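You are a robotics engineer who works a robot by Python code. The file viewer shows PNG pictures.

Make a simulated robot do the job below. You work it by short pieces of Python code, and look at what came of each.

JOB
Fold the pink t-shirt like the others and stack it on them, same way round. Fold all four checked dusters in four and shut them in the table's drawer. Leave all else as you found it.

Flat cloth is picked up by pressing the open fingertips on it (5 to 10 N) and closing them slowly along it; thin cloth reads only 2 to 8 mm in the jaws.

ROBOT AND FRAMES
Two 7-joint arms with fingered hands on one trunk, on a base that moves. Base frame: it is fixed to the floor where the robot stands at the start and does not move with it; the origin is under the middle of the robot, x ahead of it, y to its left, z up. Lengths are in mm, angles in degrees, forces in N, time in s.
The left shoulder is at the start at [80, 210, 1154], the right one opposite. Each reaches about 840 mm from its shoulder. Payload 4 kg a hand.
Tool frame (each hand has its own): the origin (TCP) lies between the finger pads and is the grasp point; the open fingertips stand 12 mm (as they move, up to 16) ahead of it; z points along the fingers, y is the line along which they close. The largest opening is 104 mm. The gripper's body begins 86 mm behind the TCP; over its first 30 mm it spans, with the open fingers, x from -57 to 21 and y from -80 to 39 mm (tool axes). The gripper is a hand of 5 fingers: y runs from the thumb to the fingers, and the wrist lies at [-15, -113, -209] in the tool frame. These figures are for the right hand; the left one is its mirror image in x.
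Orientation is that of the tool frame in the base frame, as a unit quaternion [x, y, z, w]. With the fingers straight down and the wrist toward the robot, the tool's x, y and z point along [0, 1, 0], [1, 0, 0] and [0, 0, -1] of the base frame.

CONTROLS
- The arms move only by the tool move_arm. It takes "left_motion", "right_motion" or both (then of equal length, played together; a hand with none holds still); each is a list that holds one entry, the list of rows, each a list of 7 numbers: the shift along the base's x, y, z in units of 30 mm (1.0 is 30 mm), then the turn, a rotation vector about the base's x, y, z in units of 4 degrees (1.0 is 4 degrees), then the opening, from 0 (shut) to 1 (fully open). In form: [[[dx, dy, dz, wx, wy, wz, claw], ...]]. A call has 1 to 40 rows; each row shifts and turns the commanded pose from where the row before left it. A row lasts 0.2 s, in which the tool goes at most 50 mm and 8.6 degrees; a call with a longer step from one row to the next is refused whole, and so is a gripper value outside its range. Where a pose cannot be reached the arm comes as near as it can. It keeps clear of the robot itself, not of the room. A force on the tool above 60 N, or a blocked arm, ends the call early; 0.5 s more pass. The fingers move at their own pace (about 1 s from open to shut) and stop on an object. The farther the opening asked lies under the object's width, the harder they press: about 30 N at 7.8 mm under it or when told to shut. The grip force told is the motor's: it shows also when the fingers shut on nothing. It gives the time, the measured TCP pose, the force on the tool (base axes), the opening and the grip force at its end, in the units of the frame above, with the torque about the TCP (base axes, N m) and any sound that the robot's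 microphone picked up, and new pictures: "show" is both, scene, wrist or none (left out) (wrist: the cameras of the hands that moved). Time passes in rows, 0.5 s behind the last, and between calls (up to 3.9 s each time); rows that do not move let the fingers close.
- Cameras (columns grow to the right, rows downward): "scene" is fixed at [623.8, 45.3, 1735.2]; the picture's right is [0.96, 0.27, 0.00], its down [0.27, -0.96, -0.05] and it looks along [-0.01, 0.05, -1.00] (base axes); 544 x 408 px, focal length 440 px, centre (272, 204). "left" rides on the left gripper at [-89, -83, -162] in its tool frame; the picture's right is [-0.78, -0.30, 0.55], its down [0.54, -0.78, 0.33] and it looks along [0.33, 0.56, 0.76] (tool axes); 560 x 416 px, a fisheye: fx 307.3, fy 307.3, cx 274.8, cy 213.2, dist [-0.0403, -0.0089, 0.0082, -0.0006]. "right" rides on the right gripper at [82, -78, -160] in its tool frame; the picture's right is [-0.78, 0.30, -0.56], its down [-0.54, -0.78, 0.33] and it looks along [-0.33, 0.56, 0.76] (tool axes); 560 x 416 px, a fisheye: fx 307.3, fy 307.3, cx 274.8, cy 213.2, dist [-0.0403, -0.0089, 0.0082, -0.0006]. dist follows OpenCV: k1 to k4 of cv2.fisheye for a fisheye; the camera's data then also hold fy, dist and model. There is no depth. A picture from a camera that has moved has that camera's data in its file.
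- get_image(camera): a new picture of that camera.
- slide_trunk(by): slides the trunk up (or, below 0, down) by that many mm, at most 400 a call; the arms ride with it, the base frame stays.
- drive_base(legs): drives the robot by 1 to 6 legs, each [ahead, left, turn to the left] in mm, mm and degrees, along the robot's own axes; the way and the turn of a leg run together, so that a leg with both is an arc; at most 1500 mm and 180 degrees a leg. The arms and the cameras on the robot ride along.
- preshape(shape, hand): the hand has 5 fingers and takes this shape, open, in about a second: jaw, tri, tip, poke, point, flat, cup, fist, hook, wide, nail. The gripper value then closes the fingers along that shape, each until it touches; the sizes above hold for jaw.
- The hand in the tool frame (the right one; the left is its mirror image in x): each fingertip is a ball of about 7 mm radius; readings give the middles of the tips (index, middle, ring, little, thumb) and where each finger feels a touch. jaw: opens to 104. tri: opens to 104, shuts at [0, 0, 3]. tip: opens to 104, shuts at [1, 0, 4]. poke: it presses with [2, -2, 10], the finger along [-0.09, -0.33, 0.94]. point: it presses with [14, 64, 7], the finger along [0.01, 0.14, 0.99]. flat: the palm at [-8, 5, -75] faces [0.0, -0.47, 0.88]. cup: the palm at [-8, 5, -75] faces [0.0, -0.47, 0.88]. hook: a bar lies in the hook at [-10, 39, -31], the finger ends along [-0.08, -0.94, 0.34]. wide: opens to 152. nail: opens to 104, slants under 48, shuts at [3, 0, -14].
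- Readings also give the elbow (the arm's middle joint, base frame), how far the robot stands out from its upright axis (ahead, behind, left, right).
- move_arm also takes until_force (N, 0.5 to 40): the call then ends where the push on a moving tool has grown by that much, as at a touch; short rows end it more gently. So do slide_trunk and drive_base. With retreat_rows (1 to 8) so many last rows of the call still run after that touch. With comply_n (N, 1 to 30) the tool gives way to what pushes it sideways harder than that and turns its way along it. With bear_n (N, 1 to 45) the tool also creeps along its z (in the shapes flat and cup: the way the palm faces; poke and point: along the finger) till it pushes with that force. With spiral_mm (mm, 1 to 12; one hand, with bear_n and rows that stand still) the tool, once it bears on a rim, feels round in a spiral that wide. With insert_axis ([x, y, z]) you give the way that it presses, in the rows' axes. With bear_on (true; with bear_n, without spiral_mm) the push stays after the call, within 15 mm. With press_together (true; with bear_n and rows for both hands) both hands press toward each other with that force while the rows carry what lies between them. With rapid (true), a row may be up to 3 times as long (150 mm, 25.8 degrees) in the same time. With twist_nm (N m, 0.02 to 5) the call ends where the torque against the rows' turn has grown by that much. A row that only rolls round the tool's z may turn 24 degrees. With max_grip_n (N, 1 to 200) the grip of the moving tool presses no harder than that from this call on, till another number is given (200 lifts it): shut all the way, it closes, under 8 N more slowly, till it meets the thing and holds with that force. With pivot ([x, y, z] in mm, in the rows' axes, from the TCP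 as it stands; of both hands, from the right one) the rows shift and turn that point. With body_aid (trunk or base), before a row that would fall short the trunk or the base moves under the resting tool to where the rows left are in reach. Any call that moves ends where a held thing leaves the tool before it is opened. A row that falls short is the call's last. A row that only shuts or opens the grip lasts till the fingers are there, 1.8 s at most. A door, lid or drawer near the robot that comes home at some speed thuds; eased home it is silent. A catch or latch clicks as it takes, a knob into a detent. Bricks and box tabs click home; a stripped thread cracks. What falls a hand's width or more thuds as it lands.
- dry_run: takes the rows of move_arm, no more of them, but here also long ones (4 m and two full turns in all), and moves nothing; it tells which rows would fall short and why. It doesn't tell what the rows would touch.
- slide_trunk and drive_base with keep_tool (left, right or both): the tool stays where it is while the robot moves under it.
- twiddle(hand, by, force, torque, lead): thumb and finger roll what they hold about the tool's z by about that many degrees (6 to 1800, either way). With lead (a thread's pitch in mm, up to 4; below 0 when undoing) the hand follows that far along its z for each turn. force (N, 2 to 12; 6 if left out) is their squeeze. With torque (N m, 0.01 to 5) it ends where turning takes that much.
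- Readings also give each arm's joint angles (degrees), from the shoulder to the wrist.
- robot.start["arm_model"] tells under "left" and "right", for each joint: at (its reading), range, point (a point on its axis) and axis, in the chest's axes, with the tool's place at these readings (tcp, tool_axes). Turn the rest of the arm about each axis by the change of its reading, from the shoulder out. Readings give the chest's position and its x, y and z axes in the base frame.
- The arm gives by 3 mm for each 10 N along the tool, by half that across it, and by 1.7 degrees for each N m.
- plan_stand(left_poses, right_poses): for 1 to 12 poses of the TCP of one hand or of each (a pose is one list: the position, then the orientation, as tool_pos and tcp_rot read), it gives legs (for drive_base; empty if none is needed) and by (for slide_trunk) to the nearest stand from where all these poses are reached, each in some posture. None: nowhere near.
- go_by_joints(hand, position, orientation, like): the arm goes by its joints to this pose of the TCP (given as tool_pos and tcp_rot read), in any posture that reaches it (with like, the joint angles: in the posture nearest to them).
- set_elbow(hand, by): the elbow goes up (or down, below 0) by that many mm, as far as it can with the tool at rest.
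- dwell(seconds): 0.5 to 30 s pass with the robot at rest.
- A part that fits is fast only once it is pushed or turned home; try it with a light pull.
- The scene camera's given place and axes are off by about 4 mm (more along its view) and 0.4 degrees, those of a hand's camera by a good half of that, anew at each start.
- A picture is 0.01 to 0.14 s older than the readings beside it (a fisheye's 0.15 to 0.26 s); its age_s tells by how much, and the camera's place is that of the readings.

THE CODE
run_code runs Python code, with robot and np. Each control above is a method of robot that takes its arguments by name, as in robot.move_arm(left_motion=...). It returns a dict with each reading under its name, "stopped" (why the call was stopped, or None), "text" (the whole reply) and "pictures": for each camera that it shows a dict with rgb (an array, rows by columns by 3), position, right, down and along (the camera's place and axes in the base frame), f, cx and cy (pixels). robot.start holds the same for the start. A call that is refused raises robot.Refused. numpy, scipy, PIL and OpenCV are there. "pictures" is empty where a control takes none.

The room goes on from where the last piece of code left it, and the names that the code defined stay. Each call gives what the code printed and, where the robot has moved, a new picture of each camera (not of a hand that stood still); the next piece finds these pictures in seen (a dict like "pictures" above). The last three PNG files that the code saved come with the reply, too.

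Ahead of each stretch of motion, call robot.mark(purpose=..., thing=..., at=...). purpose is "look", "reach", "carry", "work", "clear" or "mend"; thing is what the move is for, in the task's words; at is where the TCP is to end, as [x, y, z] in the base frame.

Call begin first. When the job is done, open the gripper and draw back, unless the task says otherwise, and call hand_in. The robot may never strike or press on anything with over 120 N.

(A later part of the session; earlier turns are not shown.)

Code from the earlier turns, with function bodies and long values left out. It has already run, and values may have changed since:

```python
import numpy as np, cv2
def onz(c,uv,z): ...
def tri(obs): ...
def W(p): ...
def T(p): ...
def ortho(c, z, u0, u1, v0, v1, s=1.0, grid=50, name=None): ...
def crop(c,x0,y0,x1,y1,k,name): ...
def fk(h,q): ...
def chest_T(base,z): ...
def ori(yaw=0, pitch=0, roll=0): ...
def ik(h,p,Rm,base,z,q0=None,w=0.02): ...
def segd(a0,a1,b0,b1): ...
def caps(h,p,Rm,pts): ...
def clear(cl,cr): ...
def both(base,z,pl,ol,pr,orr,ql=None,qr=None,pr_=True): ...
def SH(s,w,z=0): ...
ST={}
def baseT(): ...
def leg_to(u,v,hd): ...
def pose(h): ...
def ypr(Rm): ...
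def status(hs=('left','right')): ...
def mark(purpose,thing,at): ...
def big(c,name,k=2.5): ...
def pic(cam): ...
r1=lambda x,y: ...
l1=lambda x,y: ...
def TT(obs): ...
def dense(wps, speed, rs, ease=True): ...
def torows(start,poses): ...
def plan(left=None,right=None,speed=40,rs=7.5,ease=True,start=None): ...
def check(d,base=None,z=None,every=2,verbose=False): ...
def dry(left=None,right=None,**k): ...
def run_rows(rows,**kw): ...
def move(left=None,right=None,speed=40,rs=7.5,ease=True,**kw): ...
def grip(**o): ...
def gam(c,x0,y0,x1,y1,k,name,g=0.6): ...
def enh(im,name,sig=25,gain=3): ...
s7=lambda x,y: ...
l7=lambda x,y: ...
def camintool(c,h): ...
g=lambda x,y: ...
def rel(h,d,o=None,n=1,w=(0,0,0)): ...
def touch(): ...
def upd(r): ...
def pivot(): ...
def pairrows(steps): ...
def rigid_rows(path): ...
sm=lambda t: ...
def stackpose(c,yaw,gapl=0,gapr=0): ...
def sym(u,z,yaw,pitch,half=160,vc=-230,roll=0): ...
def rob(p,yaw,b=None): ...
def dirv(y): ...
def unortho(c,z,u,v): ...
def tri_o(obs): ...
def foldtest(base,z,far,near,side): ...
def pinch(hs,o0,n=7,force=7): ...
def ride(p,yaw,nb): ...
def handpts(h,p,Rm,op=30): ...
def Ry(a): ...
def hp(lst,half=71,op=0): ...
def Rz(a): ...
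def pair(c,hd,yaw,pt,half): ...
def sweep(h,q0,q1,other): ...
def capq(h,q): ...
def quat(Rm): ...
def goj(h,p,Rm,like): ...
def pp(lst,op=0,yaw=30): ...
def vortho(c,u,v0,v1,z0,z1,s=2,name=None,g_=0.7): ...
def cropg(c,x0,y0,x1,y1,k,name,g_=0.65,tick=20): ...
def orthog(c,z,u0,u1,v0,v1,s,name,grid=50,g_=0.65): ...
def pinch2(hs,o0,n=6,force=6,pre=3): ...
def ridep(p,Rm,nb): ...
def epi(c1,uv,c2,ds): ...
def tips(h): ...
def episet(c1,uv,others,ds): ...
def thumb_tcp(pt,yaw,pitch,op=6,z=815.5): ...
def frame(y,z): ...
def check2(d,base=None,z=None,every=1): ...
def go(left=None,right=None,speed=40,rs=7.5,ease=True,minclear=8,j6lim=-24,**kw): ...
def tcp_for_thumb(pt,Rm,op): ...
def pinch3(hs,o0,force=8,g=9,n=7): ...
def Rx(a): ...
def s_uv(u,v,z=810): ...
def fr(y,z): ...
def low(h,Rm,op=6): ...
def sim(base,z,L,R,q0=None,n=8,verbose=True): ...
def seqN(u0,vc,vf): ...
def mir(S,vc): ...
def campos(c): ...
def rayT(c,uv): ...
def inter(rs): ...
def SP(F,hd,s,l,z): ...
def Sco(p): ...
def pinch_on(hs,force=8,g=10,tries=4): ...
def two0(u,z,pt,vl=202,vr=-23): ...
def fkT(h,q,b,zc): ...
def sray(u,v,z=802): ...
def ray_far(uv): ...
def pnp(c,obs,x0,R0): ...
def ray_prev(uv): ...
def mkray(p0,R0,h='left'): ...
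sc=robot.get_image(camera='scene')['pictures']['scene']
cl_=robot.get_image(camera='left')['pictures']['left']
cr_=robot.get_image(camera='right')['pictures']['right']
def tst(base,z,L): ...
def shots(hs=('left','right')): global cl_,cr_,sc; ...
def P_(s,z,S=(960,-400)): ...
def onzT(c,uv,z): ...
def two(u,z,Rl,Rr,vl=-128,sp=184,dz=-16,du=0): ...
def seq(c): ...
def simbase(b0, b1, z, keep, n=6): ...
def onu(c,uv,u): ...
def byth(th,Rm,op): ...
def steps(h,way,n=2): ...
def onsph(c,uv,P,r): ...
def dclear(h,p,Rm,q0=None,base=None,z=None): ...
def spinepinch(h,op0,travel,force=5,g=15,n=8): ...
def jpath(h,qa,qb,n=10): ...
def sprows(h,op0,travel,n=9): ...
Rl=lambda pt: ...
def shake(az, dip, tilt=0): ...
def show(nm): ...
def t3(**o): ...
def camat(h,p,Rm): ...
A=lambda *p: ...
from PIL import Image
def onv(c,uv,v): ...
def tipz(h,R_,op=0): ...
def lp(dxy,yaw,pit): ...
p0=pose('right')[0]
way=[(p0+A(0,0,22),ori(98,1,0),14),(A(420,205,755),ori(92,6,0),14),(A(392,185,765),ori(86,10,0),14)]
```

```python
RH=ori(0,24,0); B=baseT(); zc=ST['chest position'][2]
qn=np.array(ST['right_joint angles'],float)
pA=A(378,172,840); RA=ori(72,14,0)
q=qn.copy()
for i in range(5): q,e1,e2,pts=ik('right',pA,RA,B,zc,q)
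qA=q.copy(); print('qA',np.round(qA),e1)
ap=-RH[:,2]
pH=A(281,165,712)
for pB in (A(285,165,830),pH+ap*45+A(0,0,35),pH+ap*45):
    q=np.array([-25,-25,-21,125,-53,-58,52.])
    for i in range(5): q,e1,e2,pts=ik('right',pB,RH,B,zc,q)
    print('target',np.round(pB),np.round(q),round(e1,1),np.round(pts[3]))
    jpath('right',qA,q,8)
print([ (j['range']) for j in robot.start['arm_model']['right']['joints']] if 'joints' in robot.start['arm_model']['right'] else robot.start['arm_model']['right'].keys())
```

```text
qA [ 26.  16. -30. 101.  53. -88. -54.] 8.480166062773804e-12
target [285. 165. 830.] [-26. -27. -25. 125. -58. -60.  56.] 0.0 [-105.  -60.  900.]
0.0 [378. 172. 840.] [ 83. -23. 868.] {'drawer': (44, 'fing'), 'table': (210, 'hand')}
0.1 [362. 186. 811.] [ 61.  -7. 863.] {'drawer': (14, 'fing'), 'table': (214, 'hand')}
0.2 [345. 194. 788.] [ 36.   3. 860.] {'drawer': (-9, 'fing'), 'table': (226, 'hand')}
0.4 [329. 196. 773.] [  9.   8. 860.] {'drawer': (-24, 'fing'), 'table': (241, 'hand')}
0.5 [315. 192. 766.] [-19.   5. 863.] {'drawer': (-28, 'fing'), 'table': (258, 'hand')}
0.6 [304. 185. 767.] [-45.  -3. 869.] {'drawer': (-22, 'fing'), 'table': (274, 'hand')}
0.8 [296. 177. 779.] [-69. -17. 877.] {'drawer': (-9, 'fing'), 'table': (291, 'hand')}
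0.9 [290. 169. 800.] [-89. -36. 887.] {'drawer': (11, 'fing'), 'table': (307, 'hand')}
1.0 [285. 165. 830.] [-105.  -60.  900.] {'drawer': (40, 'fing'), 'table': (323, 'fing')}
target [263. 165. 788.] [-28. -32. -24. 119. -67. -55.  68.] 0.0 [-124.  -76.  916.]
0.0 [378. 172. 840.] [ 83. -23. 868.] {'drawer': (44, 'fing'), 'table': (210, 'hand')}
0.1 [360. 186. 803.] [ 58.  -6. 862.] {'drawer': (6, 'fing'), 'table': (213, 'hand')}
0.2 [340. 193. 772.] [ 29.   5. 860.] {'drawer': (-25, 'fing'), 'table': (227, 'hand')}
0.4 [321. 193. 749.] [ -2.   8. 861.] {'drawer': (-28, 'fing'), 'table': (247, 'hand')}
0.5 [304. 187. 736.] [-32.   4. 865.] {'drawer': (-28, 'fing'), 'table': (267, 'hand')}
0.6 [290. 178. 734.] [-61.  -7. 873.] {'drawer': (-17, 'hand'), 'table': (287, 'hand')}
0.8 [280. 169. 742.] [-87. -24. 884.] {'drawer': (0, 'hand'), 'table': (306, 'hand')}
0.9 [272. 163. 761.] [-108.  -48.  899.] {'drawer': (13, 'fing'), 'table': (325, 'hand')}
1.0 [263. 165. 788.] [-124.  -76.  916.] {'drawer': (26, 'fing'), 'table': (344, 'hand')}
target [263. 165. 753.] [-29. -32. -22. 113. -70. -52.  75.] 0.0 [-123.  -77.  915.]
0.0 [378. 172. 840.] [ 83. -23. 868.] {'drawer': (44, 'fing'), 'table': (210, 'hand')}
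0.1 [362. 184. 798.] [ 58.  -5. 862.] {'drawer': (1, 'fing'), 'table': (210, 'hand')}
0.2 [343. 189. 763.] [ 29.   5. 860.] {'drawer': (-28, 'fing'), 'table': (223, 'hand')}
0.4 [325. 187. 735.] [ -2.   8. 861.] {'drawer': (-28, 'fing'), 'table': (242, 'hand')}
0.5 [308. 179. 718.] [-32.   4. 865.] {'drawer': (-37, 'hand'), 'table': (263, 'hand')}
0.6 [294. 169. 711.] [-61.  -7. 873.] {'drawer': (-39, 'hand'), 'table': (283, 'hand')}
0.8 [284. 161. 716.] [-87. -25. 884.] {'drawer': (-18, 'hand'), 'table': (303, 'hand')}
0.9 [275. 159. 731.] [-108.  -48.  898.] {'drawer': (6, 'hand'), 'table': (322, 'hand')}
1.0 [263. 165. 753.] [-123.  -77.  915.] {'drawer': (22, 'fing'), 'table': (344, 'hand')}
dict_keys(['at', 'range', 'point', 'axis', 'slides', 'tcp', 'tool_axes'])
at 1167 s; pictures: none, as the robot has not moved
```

```python
from scipy.spatial.transform import Rotation as Rot
def longrows(h,way):
    p,R_=pose(h); rows=[]
    for q,Rq,op in way:
        w=Rot.from_matrix(Rq@R_.T).as_rotvec()*180/np.pi
        rows+=rel(h,np.array(q)-p,op,1,w); p=np.array(q,float); R_=Rq
    return rows
print(robot.start['arm_model']['right']['range'])
for yaw,pit in ((0,24),(12,22),(22,20),(30,18)):
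    RH=ori(yaw,pit,0); ap=-RH[:,2]; pH=A(281,165,712)
    way=[(A(378,172,815),ori(72,14,0),14),(A(320,168,822),ori((72+yaw)/2,18,0),22),(A(265,165,800),ori(yaw+6,pit,0),28),(pH+ap*45,RH,28),(pH,RH,28)]+[(A(u,165,712),RH,10) for u in (340,400,470,540,609.5)]
    dr=robot.dry_run(right_motion=[longrows('right',way)])
    print(yaw,pit,dr['text'][:600].replace('\n',' | '))
    q=np.array(ST['right_joint angles'],float)
    for p_,R_,o in way:
        for i in range(4): q,e1,e2,pts=ik('right',p_,R_,B,zc,q)
        print('   ',np.round(p_),[int(x) for x in q],round(e1),np.round(pts[3]))
```

```text
[[-107.0, 107.0], [-66.0, 124.0], [-147.0, 147.0], [2.0, 147.0], [-164.0, 164.0], [-115.0, 115.0], [-172.0, 172.0]]
0 24 every row is in reach | right fingertips at the last pose, as now bent (base frame): [[541.0, 354.0, 713.0], [546.0, 338.0, 713.0], [550.0, 321.0, 717.0], [553.0, 306.0, 729.0], [517.0, 340.0, 702.0]]
    [378. 172. 815.] [26, 13, -29, 98, 52, -85, -58] 0 [ 71. -17. 865.]
    [320. 168. 822.] [28, -22, -31, 124, 22, -61, -42] 0 [-95.  68. 890.]
    [265. 165. 800.] [34, -62, -34, 123, 11, -12, -48] 0 [-207.  159. 1035.]
    [263. 165. 753.] [36, -60, -33, 112, 13, 0, -46] 0 [-198.  165. 1026.]
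    [281. 165. 712.] [38, -52, -33, 103, 14, 0, -44] 0 [-177.  157.  990.]
    [340. 165. 712.] [52, -46, -41, 99, 11, -6, -46] 0 [-127.  186.  966.]
    [400. 165. 712.] [68, -43, -53, 93, 8, -11, -47] 0 [-69. 207. 949.]
    [470. 165. 712.] [88, -41, -67, 83, 4, -14, -49] 0 [  2. 220. 942.]
    [540. 165. 712.] [106, -36, -90, 71, -19, -14, -20] 2 [ 57. 190. 918.]
    [610. 165. 712.] [106, -37, -90, 70, -26, -10, -14] 63 [ 59. 197. 923.]
12 22 every row is in reach | right fingertips at the last pose, as now bent (base frame): [[539.0, 356.0, 713.0], [547.0, 341.0, 713.0], [554.0, 326.0, 716.0], [561.0, 312.0, 728.0], [518.0, 337.0, 703.0]]
    [378. 172. 815.] [26, 13, -29, 98, 52, -85, -58] 0 [ 71. -17. 865.]
    [320. 168. 822.] [27, -18, -28, 123, 29, -66, -47] 0 [-80.  59. 882.]
    [265. 165. 800.] [28, -53, -29, 126, 19, -28, -51] 0 [-201.  123.  995.]
    [265. 161. 754.] [28, -52, -27, 117, 21, -15, -51] 0 [-199.  123.  992.]
    [281. 165. 712.] [27, -45, -28, 107, 24, -12, -50] 0 [-179.  111.  962.]
    [340. 165. 712.] [42, -37, -37, 103, 18, -19, -47] 0 [-128.  137.  932.]
    [400. 165. 712.] [59, -30, -52, 96, 12, -24, -43] 0 [-72. 146. 908.]
    [470. 165. 712.] [87, -28, -75, 85, 10, -27, -45] 0 [ -1. 160. 899.]
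    [540. 165. 712.] [106, -32, -90, 75, 8, -25, -49] 16 [ 53. 175. 907.]
    [610. 165. 712.] [106, -34, -90, 73, 7, -19, -50] 73 [ 56. 185. 914.]
22 20 every row is in reach | right fingertips at the last pose, as now bent (base frame): [[537.0, 358.0, 712.0], [547.0, 345.0, 712.0], [557.0, 331.0, 716.0], [566.0, 318.0, 728.0], [519.0, 335.0, 703.0]]
    [378. 172. 815.] [26, 13, -29, 98, 52, -85, -58] 0 [ 71. -17. 865.]
    [320. 168. 822.] [27, -15, -26, 121, 34, -71, -51] 0 [-66.  52. 876.]
    [265. 165. 800.] [26, -45, -24, 127, 26, -42, -56] 0 [-183.  107.  964.]
    [267. 159. 754.] [25, -46, -23, 119, 29, -30, -58] 0 [-187.  106.  968.]
    [281. 165. 712.] [24, -40, -23, 109, 33, -25, -59] 0 [-169.   94.  945.]
    [340. 165. 712.] [35, -30, -33, 104, 25, -30, -51] 0 [-117.  101.  910.]
    [400. 165. 712.] [43, -17, -45, 96, 18, -33, -37] 0 [-60.  77. 879.]
    [470. 165. 712.] [33, 3, -49, 85, 11, -31, -11] 0 [ 22.  -0. 860.]
    [540. 165. 712.] [22, 19, -46, 71, 14, -28, 0] 0 [103. -31. 874.]
    [610. 165. 712.] [13, 34, -45, 52, 24, -22, 0] 0 [176. -35. 905.]
30 18 every row is in reach | right fingertips at the last pose, as now bent (base frame): [[535.0, 359.0, 712.0], [547.0, 347.0, 712.0], [559.0, 335.0, 715.0], [570.0, 324.0, 728.0], [520.0, 334.0, 704.0]]
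    [378. 172. 815.] [26, 13, -29, 98, 52, -85, -58] 0 [ 71. -17. 865.]
    [320. 168. 822.] [27, -13, -25, 120, 38, -74, -53] 0 [-54.  47. 872.]
    [265. 165. 800.] [26, -39, -23, 127, 29, -54, -58] 0 [-162.   98.  940.]
    [269. 158. 755.] [26, -41, -21, 119, 33, -42, -62] 0 [-169.  103.  948.]
    [281. 165. 712.] [26, -37, -21, 110, 36, -37, -65] 0 [-155.   94.  933.]
    [340. 165. 712.] [32, -25, -30, 104, 29, -40, -54] 0 [-101.   82.  896.]
    [400. 165. 712.] [33, -10, -37, 96, 26, -40, -41] 0 [-42.  44. 869.]
    [470. 165. 712.] [26, 6, -39, 84, 26, -37, -28] 0 [ 36.  -4. 860.]
    [540. 165. 712.] [18, 21, -38, 69, 32, -33, -23] 0 [112. -27. 875.]
    [610. 165. 712.] [11, 35, -36, 49, 44, -28, -28] 0 [183. -27. 908.]
at 1167 s; pictures: scene
```

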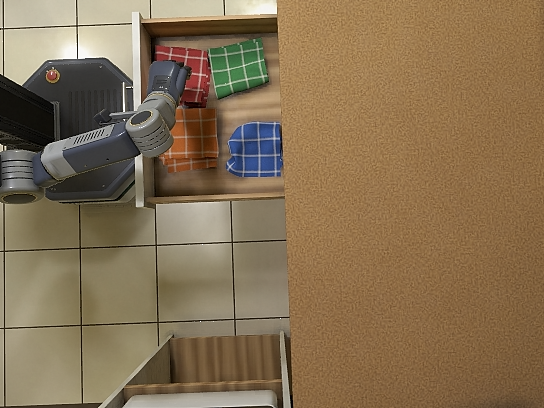

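```python
for yaw,pit,v in ((15,10,105),(25,10,110),(25,14,115),(35,12,120)):
    RH=ori(yaw,pit,0)
    way=[(A(380,172,812),ori(76,12,0),10),(A(310,145,825),ori((76+yaw)/2,12,0),4),(A(235,v+5,800),ori(yaw+6,pit,0),0),(A(214,v,745),RH,0),(A(214,v,692),RH,0)]+[(A(u,v,692),RH,0) for u in (280,340,400,470,565)]
    dr=robot.dry_run(right_motion=[longrows('right',way)])
    print(yaw,pit,dr['text'][:200].replace('\n',' | '))
    q=np.array(ST['right_joint angles'],float)
    for k,(p_,R_,o) in enumerate(way):
        for i in range(4): q,e1,e2,pts=ik('right',p_,R_,B,zc,q)
        print('   ',np.round(p_),[int(x) for x in q],round(e1),np.round(pts[3]),dclear('right',p_,R_,q0=q)[0]['front'] if k<5 else '')
P=handpts('right',[0,0,0],ori(25,12,0),0)
for p_,r_ in P: print(np.round(p_),r_)
```

```text
15 10 every row is in reach | right fingertips at the last pose, as now bent (base frame): [[514.0, 286.0, 690.0], [523.0, 272.0, 690.0], [532.0, 257.0, 693.0], [541.0, 245.0, 706.0], [493.0, 265.0, 686.0]]
    [380. 172. 812.] [25, 17, -30, 96, 53, -87, -60] 0 [ 87. -24. 869.] (44, 'fing')
    [310. 145. 825.] [27, -13, -25, 124, 29, -78, -46] 0 [-56.  48. 873.] (29, 'fing')
    [235. 110. 800.] [28, -49, -19, 135, 17, -51, -47] 0 [-188.  122.  977.] (54, 'fing')
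    [214. 105. 745.] [25, -55, -14, 125, 23, -34, -50] 0 [-209.  118. 1004.] (58, 'hand')
    [214. 105. 692.] [21, -50, -12, 114, 29, -26, -52] 0 [-203.   96.  983.] (51, 'hand')
    [280. 105. 692.] [31, -37, -20, 110, 19, -35, -45] 0 [-149.  111.  935.] 
    [340. 105. 692.] [37, -25, -30, 104, 12, -40, -35] 0 [-96.  95. 897.] 
    [400. 105. 692.] [38, -11, -39, 96, 8, -42, -21] 0 [-40.  51. 869.] 
    [470. 105. 692.] [30, 6, -41, 84, 8, -42, -5] 0 [ 37.  -6. 861.] 
    [565. 105. 692.] [18, 27, -39, 62, 15, -37, 1] 0 [138. -35. 886.] 
25 10 every row is in reach | right fingertips at the last pose, as now bent (base frame): [[510.0, 292.0, 690.0], [522.0, 280.0, 690.0], [533.0, 267.0, 693.0], [544.0, 256.0, 706.0], [493.0, 268.0, 686.0]]
    [380. 172. 812.] [25, 17, -30, 96, 53, -87, -60] 0 [ 87. -24. 869.] (44, 'fing')
    [310. 145. 825.] [28, -10, -25, 123, 33, -82, -49] 0 [-43.  42. 869.] (29, 'fing')
    [235. 115. 800.] [28, -43, -16, 134, 25, -61, -55] 0 [-171.  111.  954.] (53, 'fing')
    [214. 110. 745.] [26, -51, -11, 125, 32, -45, -63] 0 [-197.  118.  986.] (56, 'hand')
    [214. 110. 692.] [23, -47, -9, 114, 39, -38, -68] 0 [-191.  103.  971.] (48, 'hand')
    [280. 110. 692.] [30, -34, -17, 110, 28, -44, -57] 0 [-138.  101.  923.] 
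    [340. 110. 692.] [32, -21, -25, 103, 23, -47, -46] 0 [-85.  76. 888.] 
    [400. 110. 692.] [31, -7, -31, 95, 20, -47, -35] 0 [-28.  36. 865.] 
    [470. 110. 692.] [25, 8, -32, 82, 22, -45, -25] 0 [ 45.  -6. 861.] 
    [565. 110. 692.] [16, 27, -31, 60, 30, -39, -22] 0 [143. -29. 887.] 
25 14 every row is in reach | right fingertips at the last pose, as now bent (base frame): [[509.0, 297.0, 691.0], [520.0, 284.0, 691.0], [531.0, 271.0, 694.0], [541.0, 260.0, 707.0], [492.0, 273.0, 685.0]]
    [380. 172. 812.] [25, 17, -30, 96, 53, -87, -60] 0 [ 87. -24. 869.] (44, 'fing')
    [310. 145. 825.] [28, -10, -25, 123, 33, -82, -49] 0 [-43.  42. 869.] (29, 'fing')
    [235. 120. 800.] [27, -46, -13, 133, 33, -57, -62] 0 [-181.  116.  967.] (53, 'fing')
    [214. 115. 745.] [25, -53, -9, 124, 42, -41, -71] 0 [-204.  117.  995.] (59, 'hand')
    [214. 115. 692.] [22, -48, -8, 113, 50, -35, -78] 0 [-197.  101.  977.] (52, 'hand')
    [280. 115. 692.] [29, -36, -16, 109, 37, -40, -66] 0 [-145.  105.  929.] 
    [340. 115. 692.] [34, -24, -24, 103, 29, -43, -54] 0 [-94.  85. 894.] 
    [400. 115. 692.] [34, -10, -31, 94, 25, -42, -41] 0 [-40.  46. 868.] 
    [470. 115. 692.] [28, 5, -34, 82, 25, -40, -29] 0 [ 32.  -1. 860.] 
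    [565. 115. 692.] [17, 25, -32, 61, 32, -34, -24] 0 [132. -29. 883.] 
35 12 every row is in reach | right fingertips at the last pose, as now bent (base frame): [[505.0, 303.0, 690.0], [518.0, 292.0, 690.0], [531.0, 281.0, 694.0], [544.0, 273.0, 706.0], [492.0, 276.0, 685.0]]
    [380. 172. 812.] [25, 17, -30, 96, 53, -87, -60] 0 [ 87. -24. 869.] (44, 'fing')
    [310. 145. 825.] [28, -7, -24, 121, 37, -86, -53] 0 [-30.  36. 865.] (29, 'fing')
    [235. 125. 800.] [28, -38, -13, 132, 34, -70, -64] 0 [-154.  105.  937.] (51, 'fing')
    [214. 120. 745.] [28, -47, -9, 124, 41, -55, -75] 0 [-183.  122.  972.] (55, 'hand')
    [214. 120. 692.] [27, -44, -8, 113, 46, -49, -82] 0 [-175.  115.  960.] (48, 'hand')
    [280. 120. 692.] [31, -31, -16, 108, 37, -52, -70] 0 [-125.   98.  914.] 
    [340. 120. 692.] [31, -18, -23, 101, 33, -52, -59] 0 [-75.  68. 882.] 
    [400. 120. 692.] [29, -5, -27, 92, 32, -51, -50] 0 [-18.  29. 863.] 
    [470. 120. 692.] [24, 9, -29, 79, 35, -47, -42] 0 [ 53.  -7. 862.] 
    [565. 120. 692.] [15, 29, -27, 56, 44, -41, -42] 0 [150. -27. 890.] 
[ 4.  9. -2.] 7
[12. -7. -2.] 7
[ 18. -22.   1.] 7
[ 22. -37.  16.] 7
[-6. -3. -4.] 7
[14. 13. 45.] 10
[23. -1. 45.] 10
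[ 28. -18.  47.] 10
[ 29. -38.  55.] 10
[ 29. -38.  94.] 11
[ 5. 14. 94.] 11
[-63. -81.  93.] 11
[-87. -30.  93.] 11
at 1167 s; pictures: scene
```

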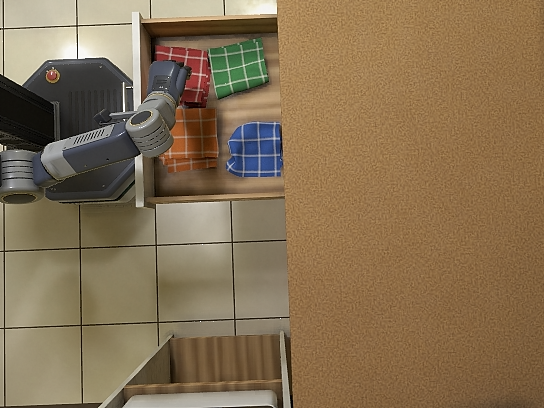

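```python
print('bar ends',t3(r=(107,188),s=(124,82.5)))
RH=ori(24,8,0)
way=[(A(382,174,812),ori(78,11,0),10),(A(312,142,826),ori(52,10,0),4),(A(240,112,805),ori(30,8,0),0),(A(220,104,755),RH,0),(A(220,104,696),RH,0)]
P=handpts('right',way[-1][0],RH,0); print('front of hand',max(p_[0]+r_ for p_,r_ in P))
mark('reach','handle of the table drawer',way[-1][0])
ok=go(right=way,speed=36)
print(pose('right')[0],ST['right_joint angles'],T(ST['right_elbow']),ST['right_ft_force']); shots()
```

```text
bar ends (array([276.1, 202.1, 730.4]), [0.8, 0.8])
front of hand 265.8135832272545
rows 12 clear (268, ('up', 'up'), 9) j6max {'right': -41} err 0 shelf top 0 umax 449 vmin -92 zlow 1000000000 {'right': [26, -46, -11, 116, 34, -41, -64]}
  >> right joints allow a turn about the tool's z of: [0.0, -120.0] | stops so far: 1
[219.3 104.9 695.6] [15.4, -45.5, -7.2, 116.6, 33.0, -38.0, -56.1] [-191.2   75.   964. ] [0.5, 0.0, -0.3]
at 1170 s; pictures: scene, right, s.png, l.png, r.png
```

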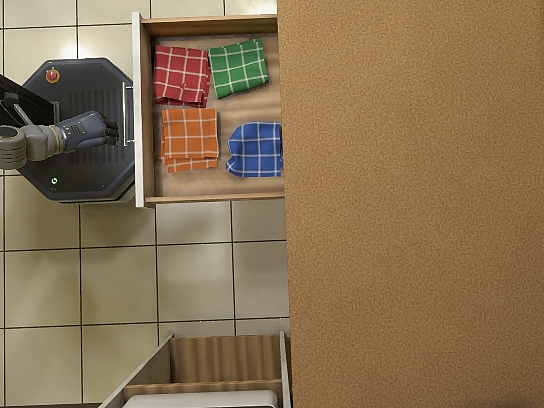

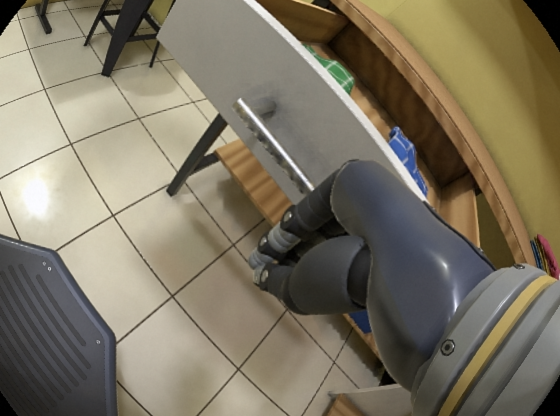

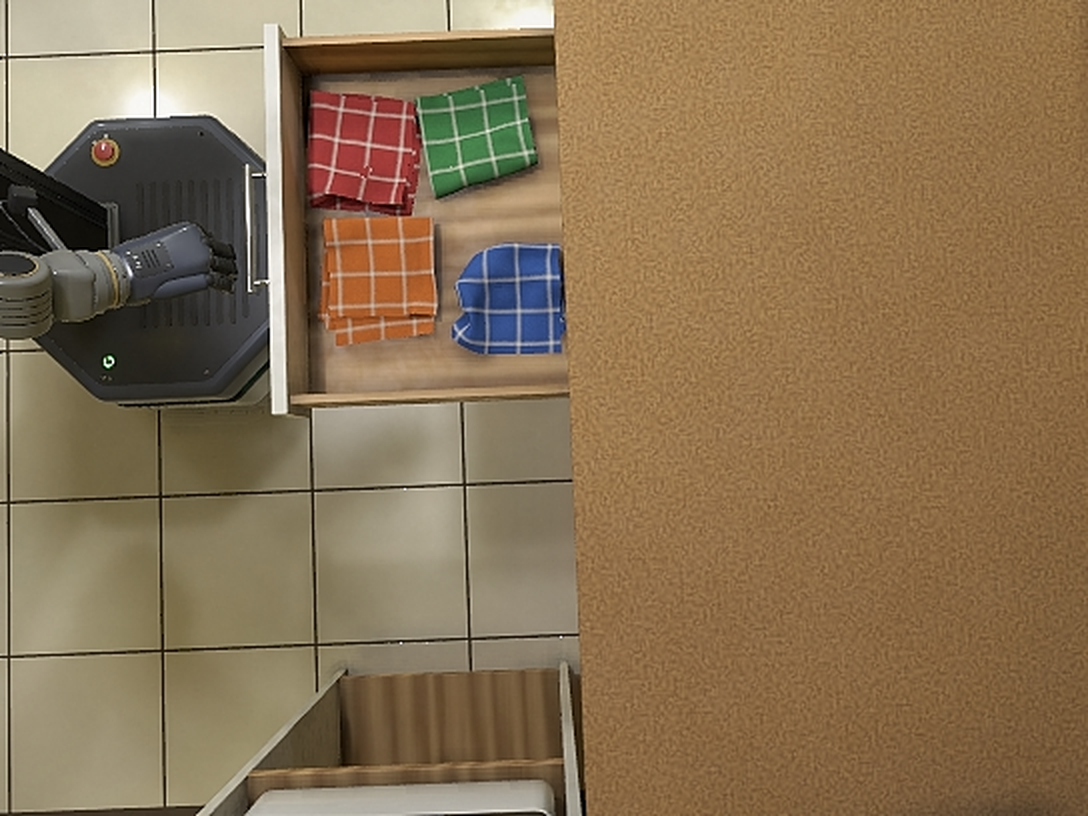

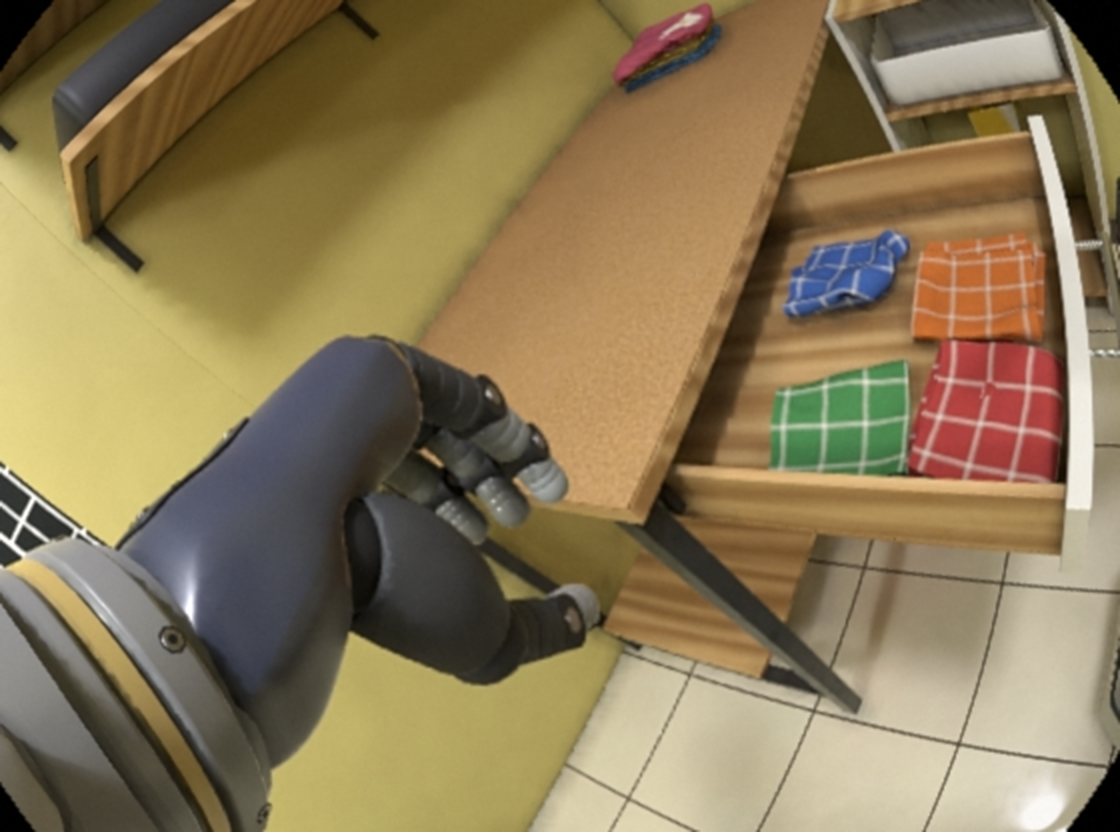

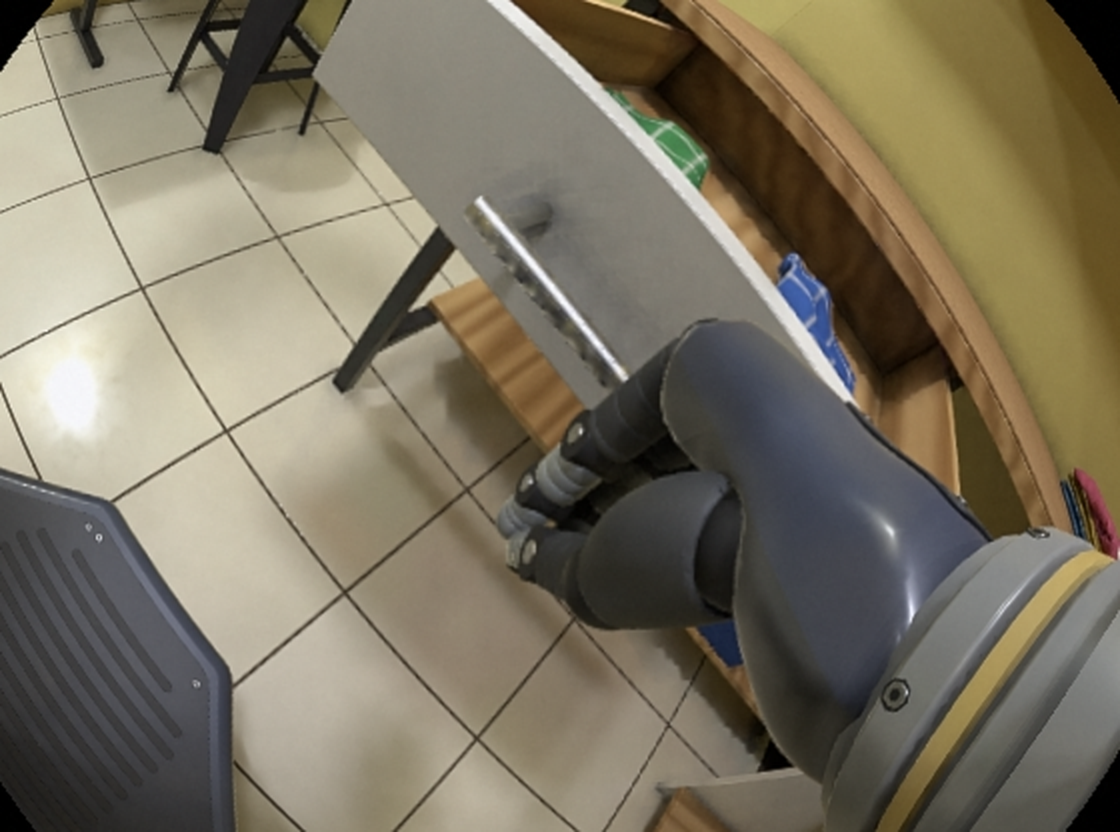

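```python
ds=[5,5,5,6,8,11,14]+[17]*13+[14,11,8,6,4]
print(sum(ds),len(ds))
rows=[]
for i,d_ in enumerate(ds): rows+=rel('right',(d_,3 if i<3 else 0,0),0,1)
pe=pose('right')[0]+A(sum(ds),9,0)
dr=robot.dry_run(right_motion=[rows]); print(dr['text'][:120])
if dr['text'].startswith('every row'):
    mark('work','shut the table drawer',pe+A(25,0,0))
    r=upd(robot.move_arm(right_motion=[rows]))
    print(r['stopped'],pose('right')[0],T(ST['right_ft_force']),ST['right_joint angles']); print([l for l in r['text'].split('\n') if 'sound' in l or 'touch' in l or 'hear' in l]); shots()
```

```text
318 25
every row is in reach
right fingertips at the last pose, as now bent (base frame): [[475.0, 280.0, 692.0], [487.0, 267.0
None [537.9 113.4 695.5] [-3.  -1.2  1.7] [18.9, 22.3, -32.5, 69.3, 24.3, -44.6, -17.6]
['right_touch: [-, -, [-32.9, 29.7, -22.6], -, -]']
at 1177 s; pictures: scene, right, s.png, l.png, r.png
```

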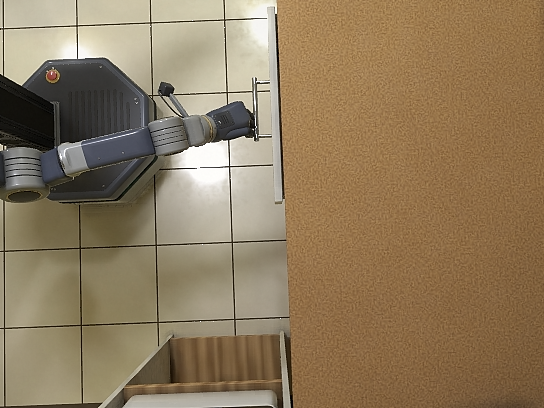

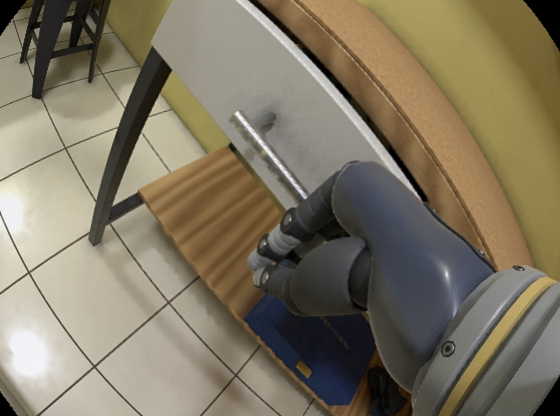

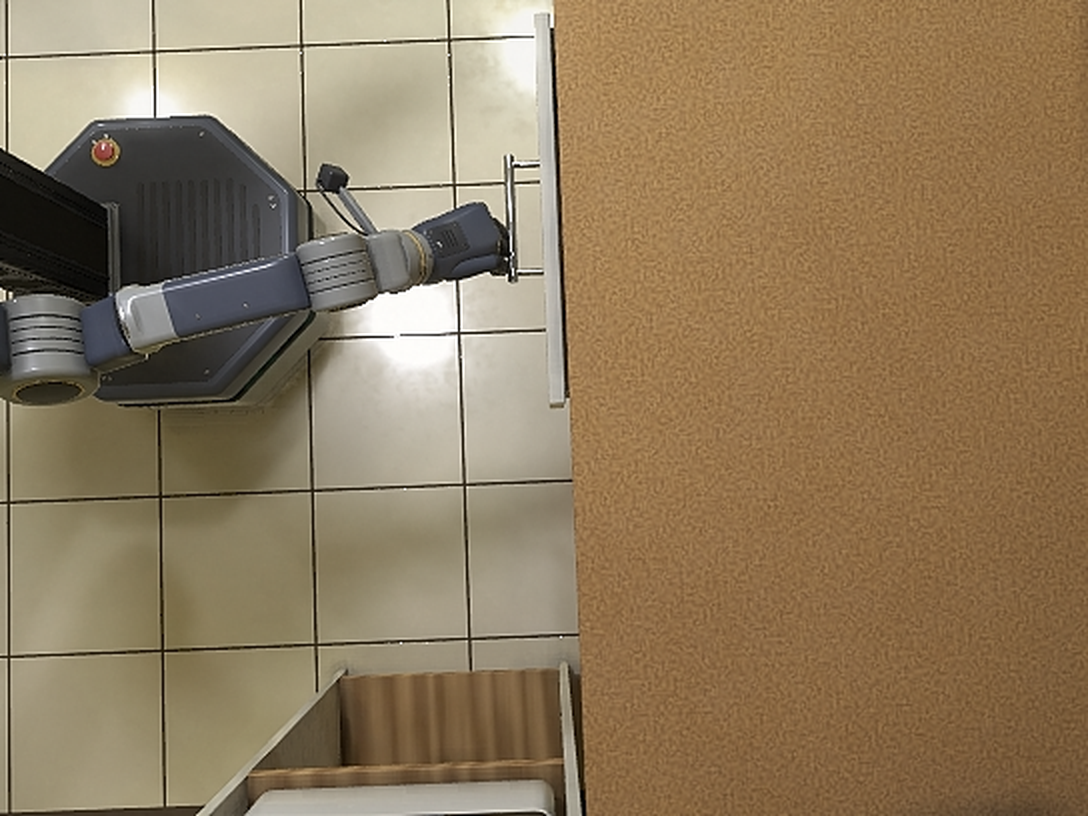

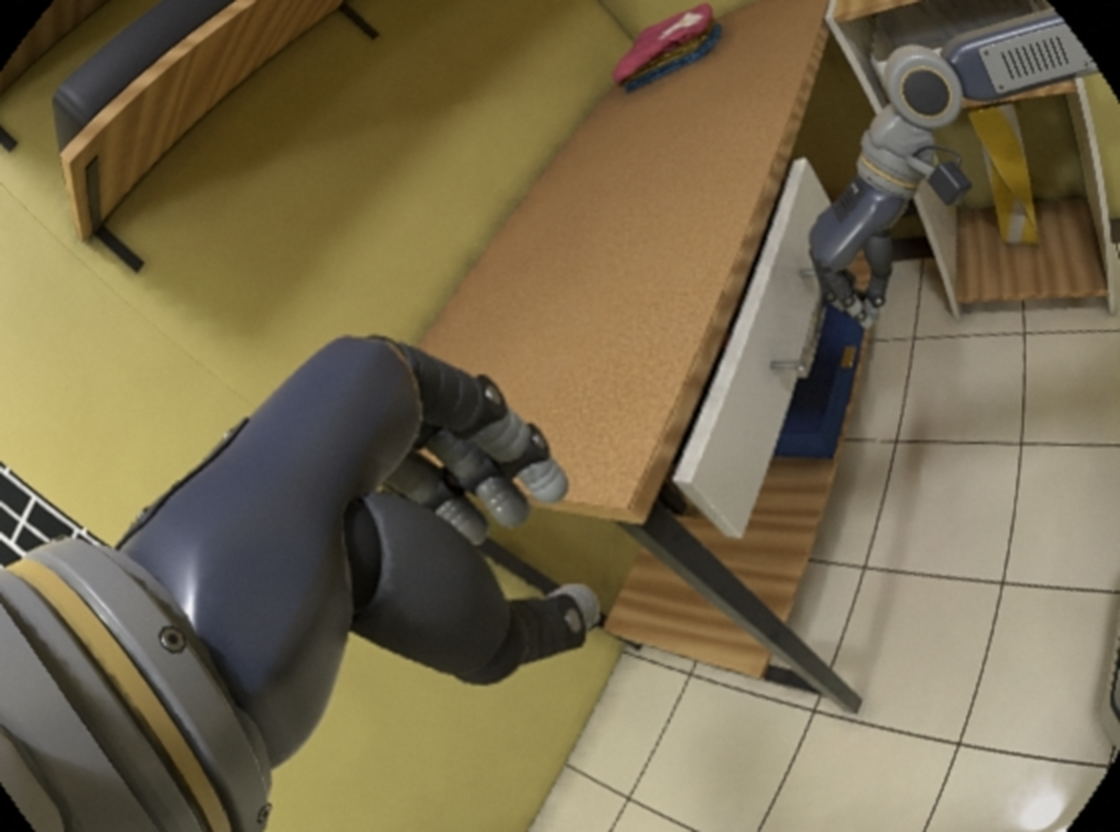

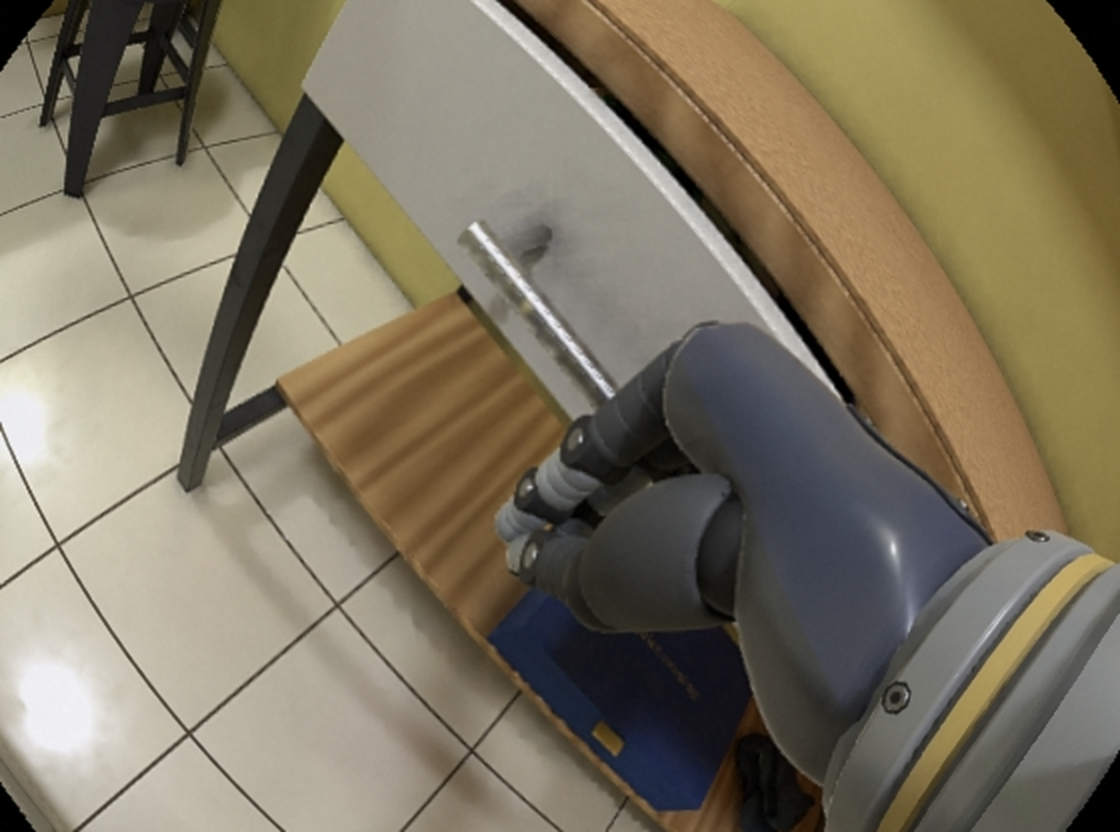

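```python
r=upd(robot.move_arm(right_motion=[rel('right',(20,0,0),0,5)+rel('right',(14,0,0),0,7)],until_force=10))
print(r['stopped'],pose('right')[0],T(ST['right_ft_force'])); print([l for l in r['text'].split('\n') if 'sound' in l or 'touch' in l or 'hear' in l or 'click' in l]); shots()
```

```text
stopped in row 10 (right hand): the force on the tool changed by as much as was asked; the commanded pose now lies on the row's line, as far along as the tool got [561.6 113.8 695.8] [-5.6  0.4  1.4]
['right_touch: [-, -, [-34.2, 29.3, -23.0], -, -]']
at 1182 s; pictures: scene, right, s.png, l.png, r.png
```

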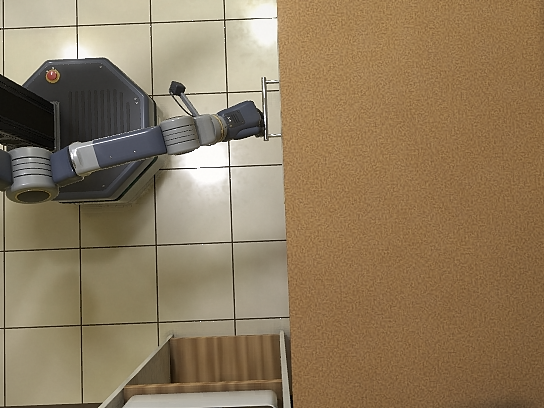

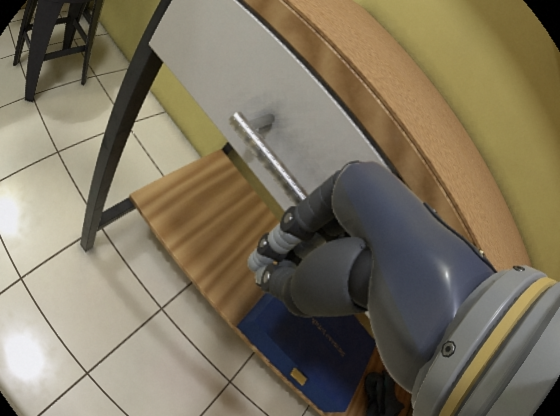

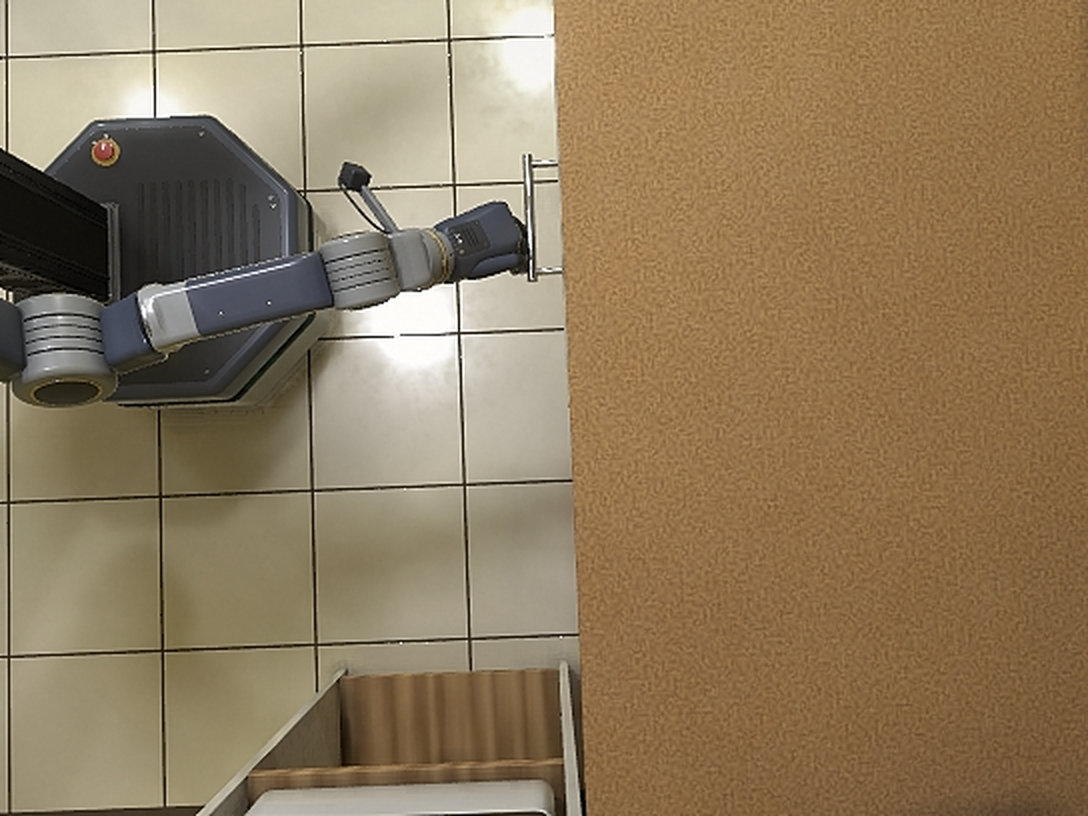

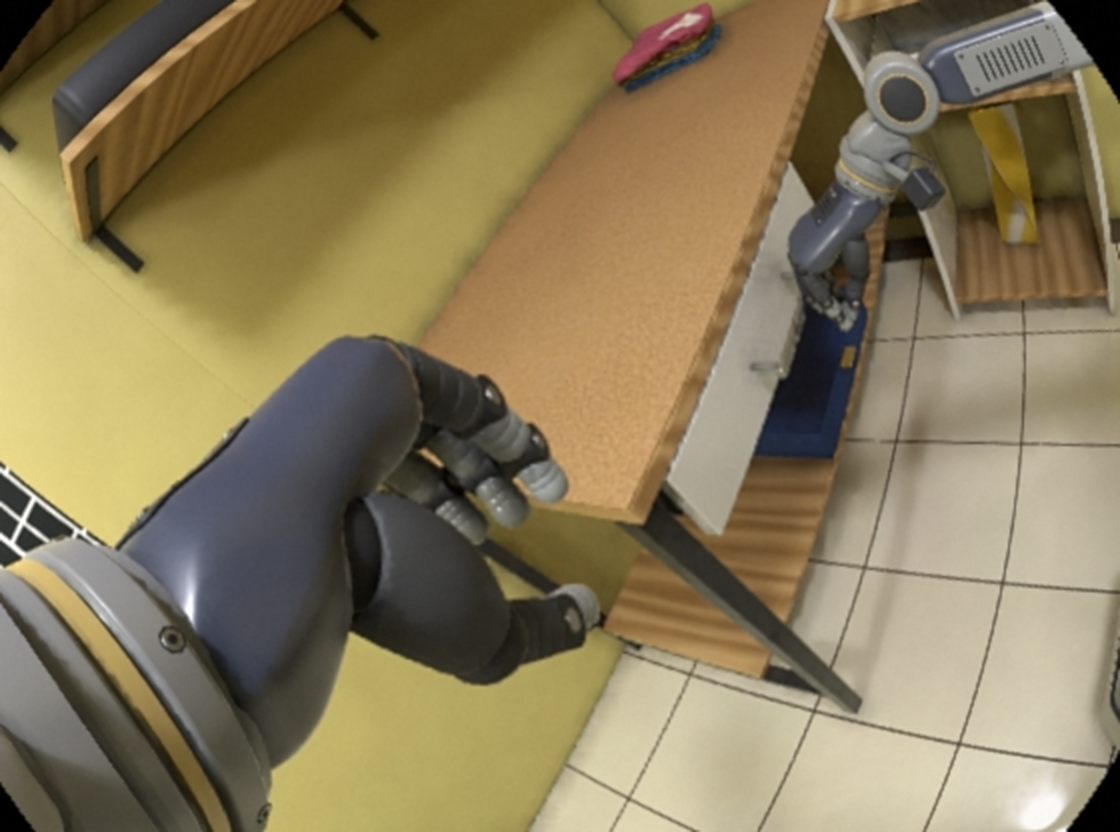

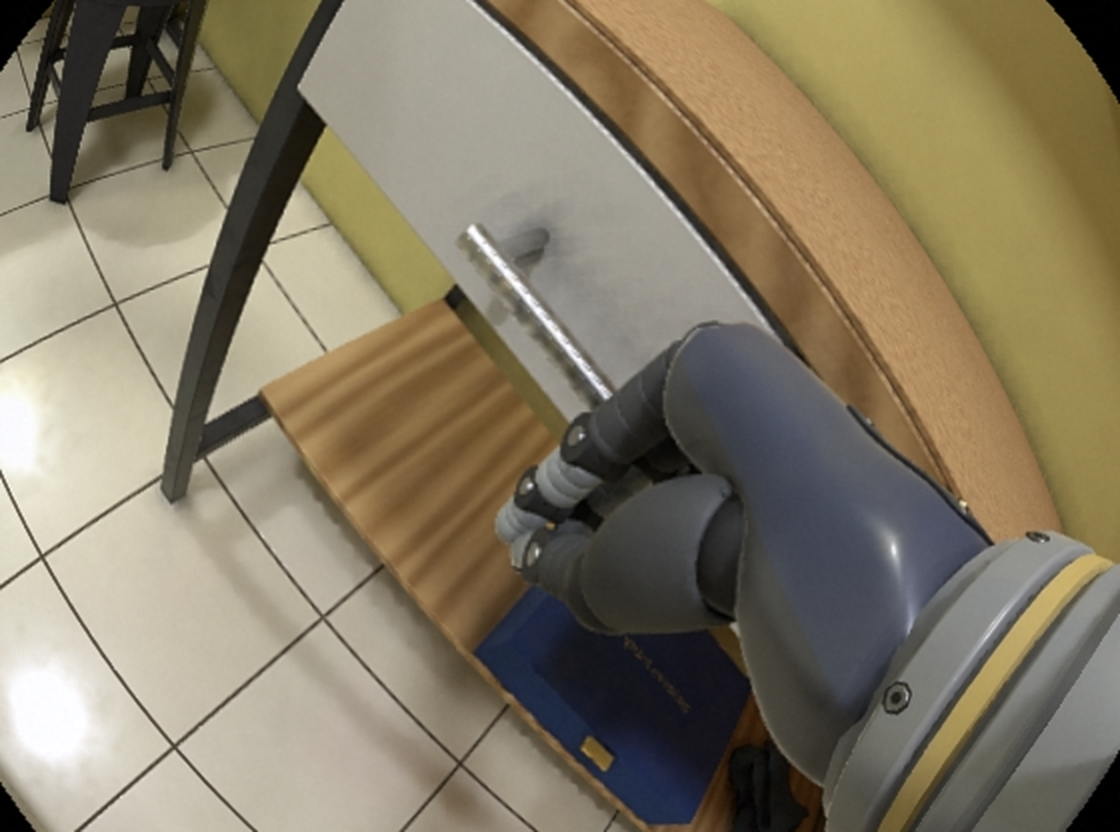

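```python
way=[(A(520,112,702),RH,10),(A(460,95,760),ori(26,10,0),40),(A(420,60,850),ori(30,14,0),60)]
mark('clear','table drawer',way[-1][0])
ok=go(right=way,speed=34)
shots(); print(ok,pose('right')[0],ST['right_width'],ST['left_width'],ST['right_ft_force'])
try:
    s0=robot.start['pictures']['scene']['rgb']
    a=np.hstack([s0[0:215,235:305],sc['rgb'][0:215,235:305]])
    Image.fromarray(a).resize((140*5,215*5),Image.BICUBIC).save('c1.png')
    Image.fromarray(s0).resize((1088,816)).save('c0.png')
except Exception as e: print(e, robot.start.keys())
cropg(cl_,285,0,385,60,10,'c2.png')
```

```text
rows 8 clear (296, ('up', 'up'), 0) j6max {'right': -44} err 0 shelf top 0 umax 595 vmin -88 zlow 1000000000 {'right': [34, 7, -25, 113, 32, -77, -33]}
  >> right joints allow a turn about the tool's z of: [100.0, -200.0] | stops so far: 1
True [420.7  58.9 849.4] 59.1 28.8 [-1.5, 0.4, -1.7]
at 1185 s; pictures: scene, right, c1.png, c0.png, c2.png
```

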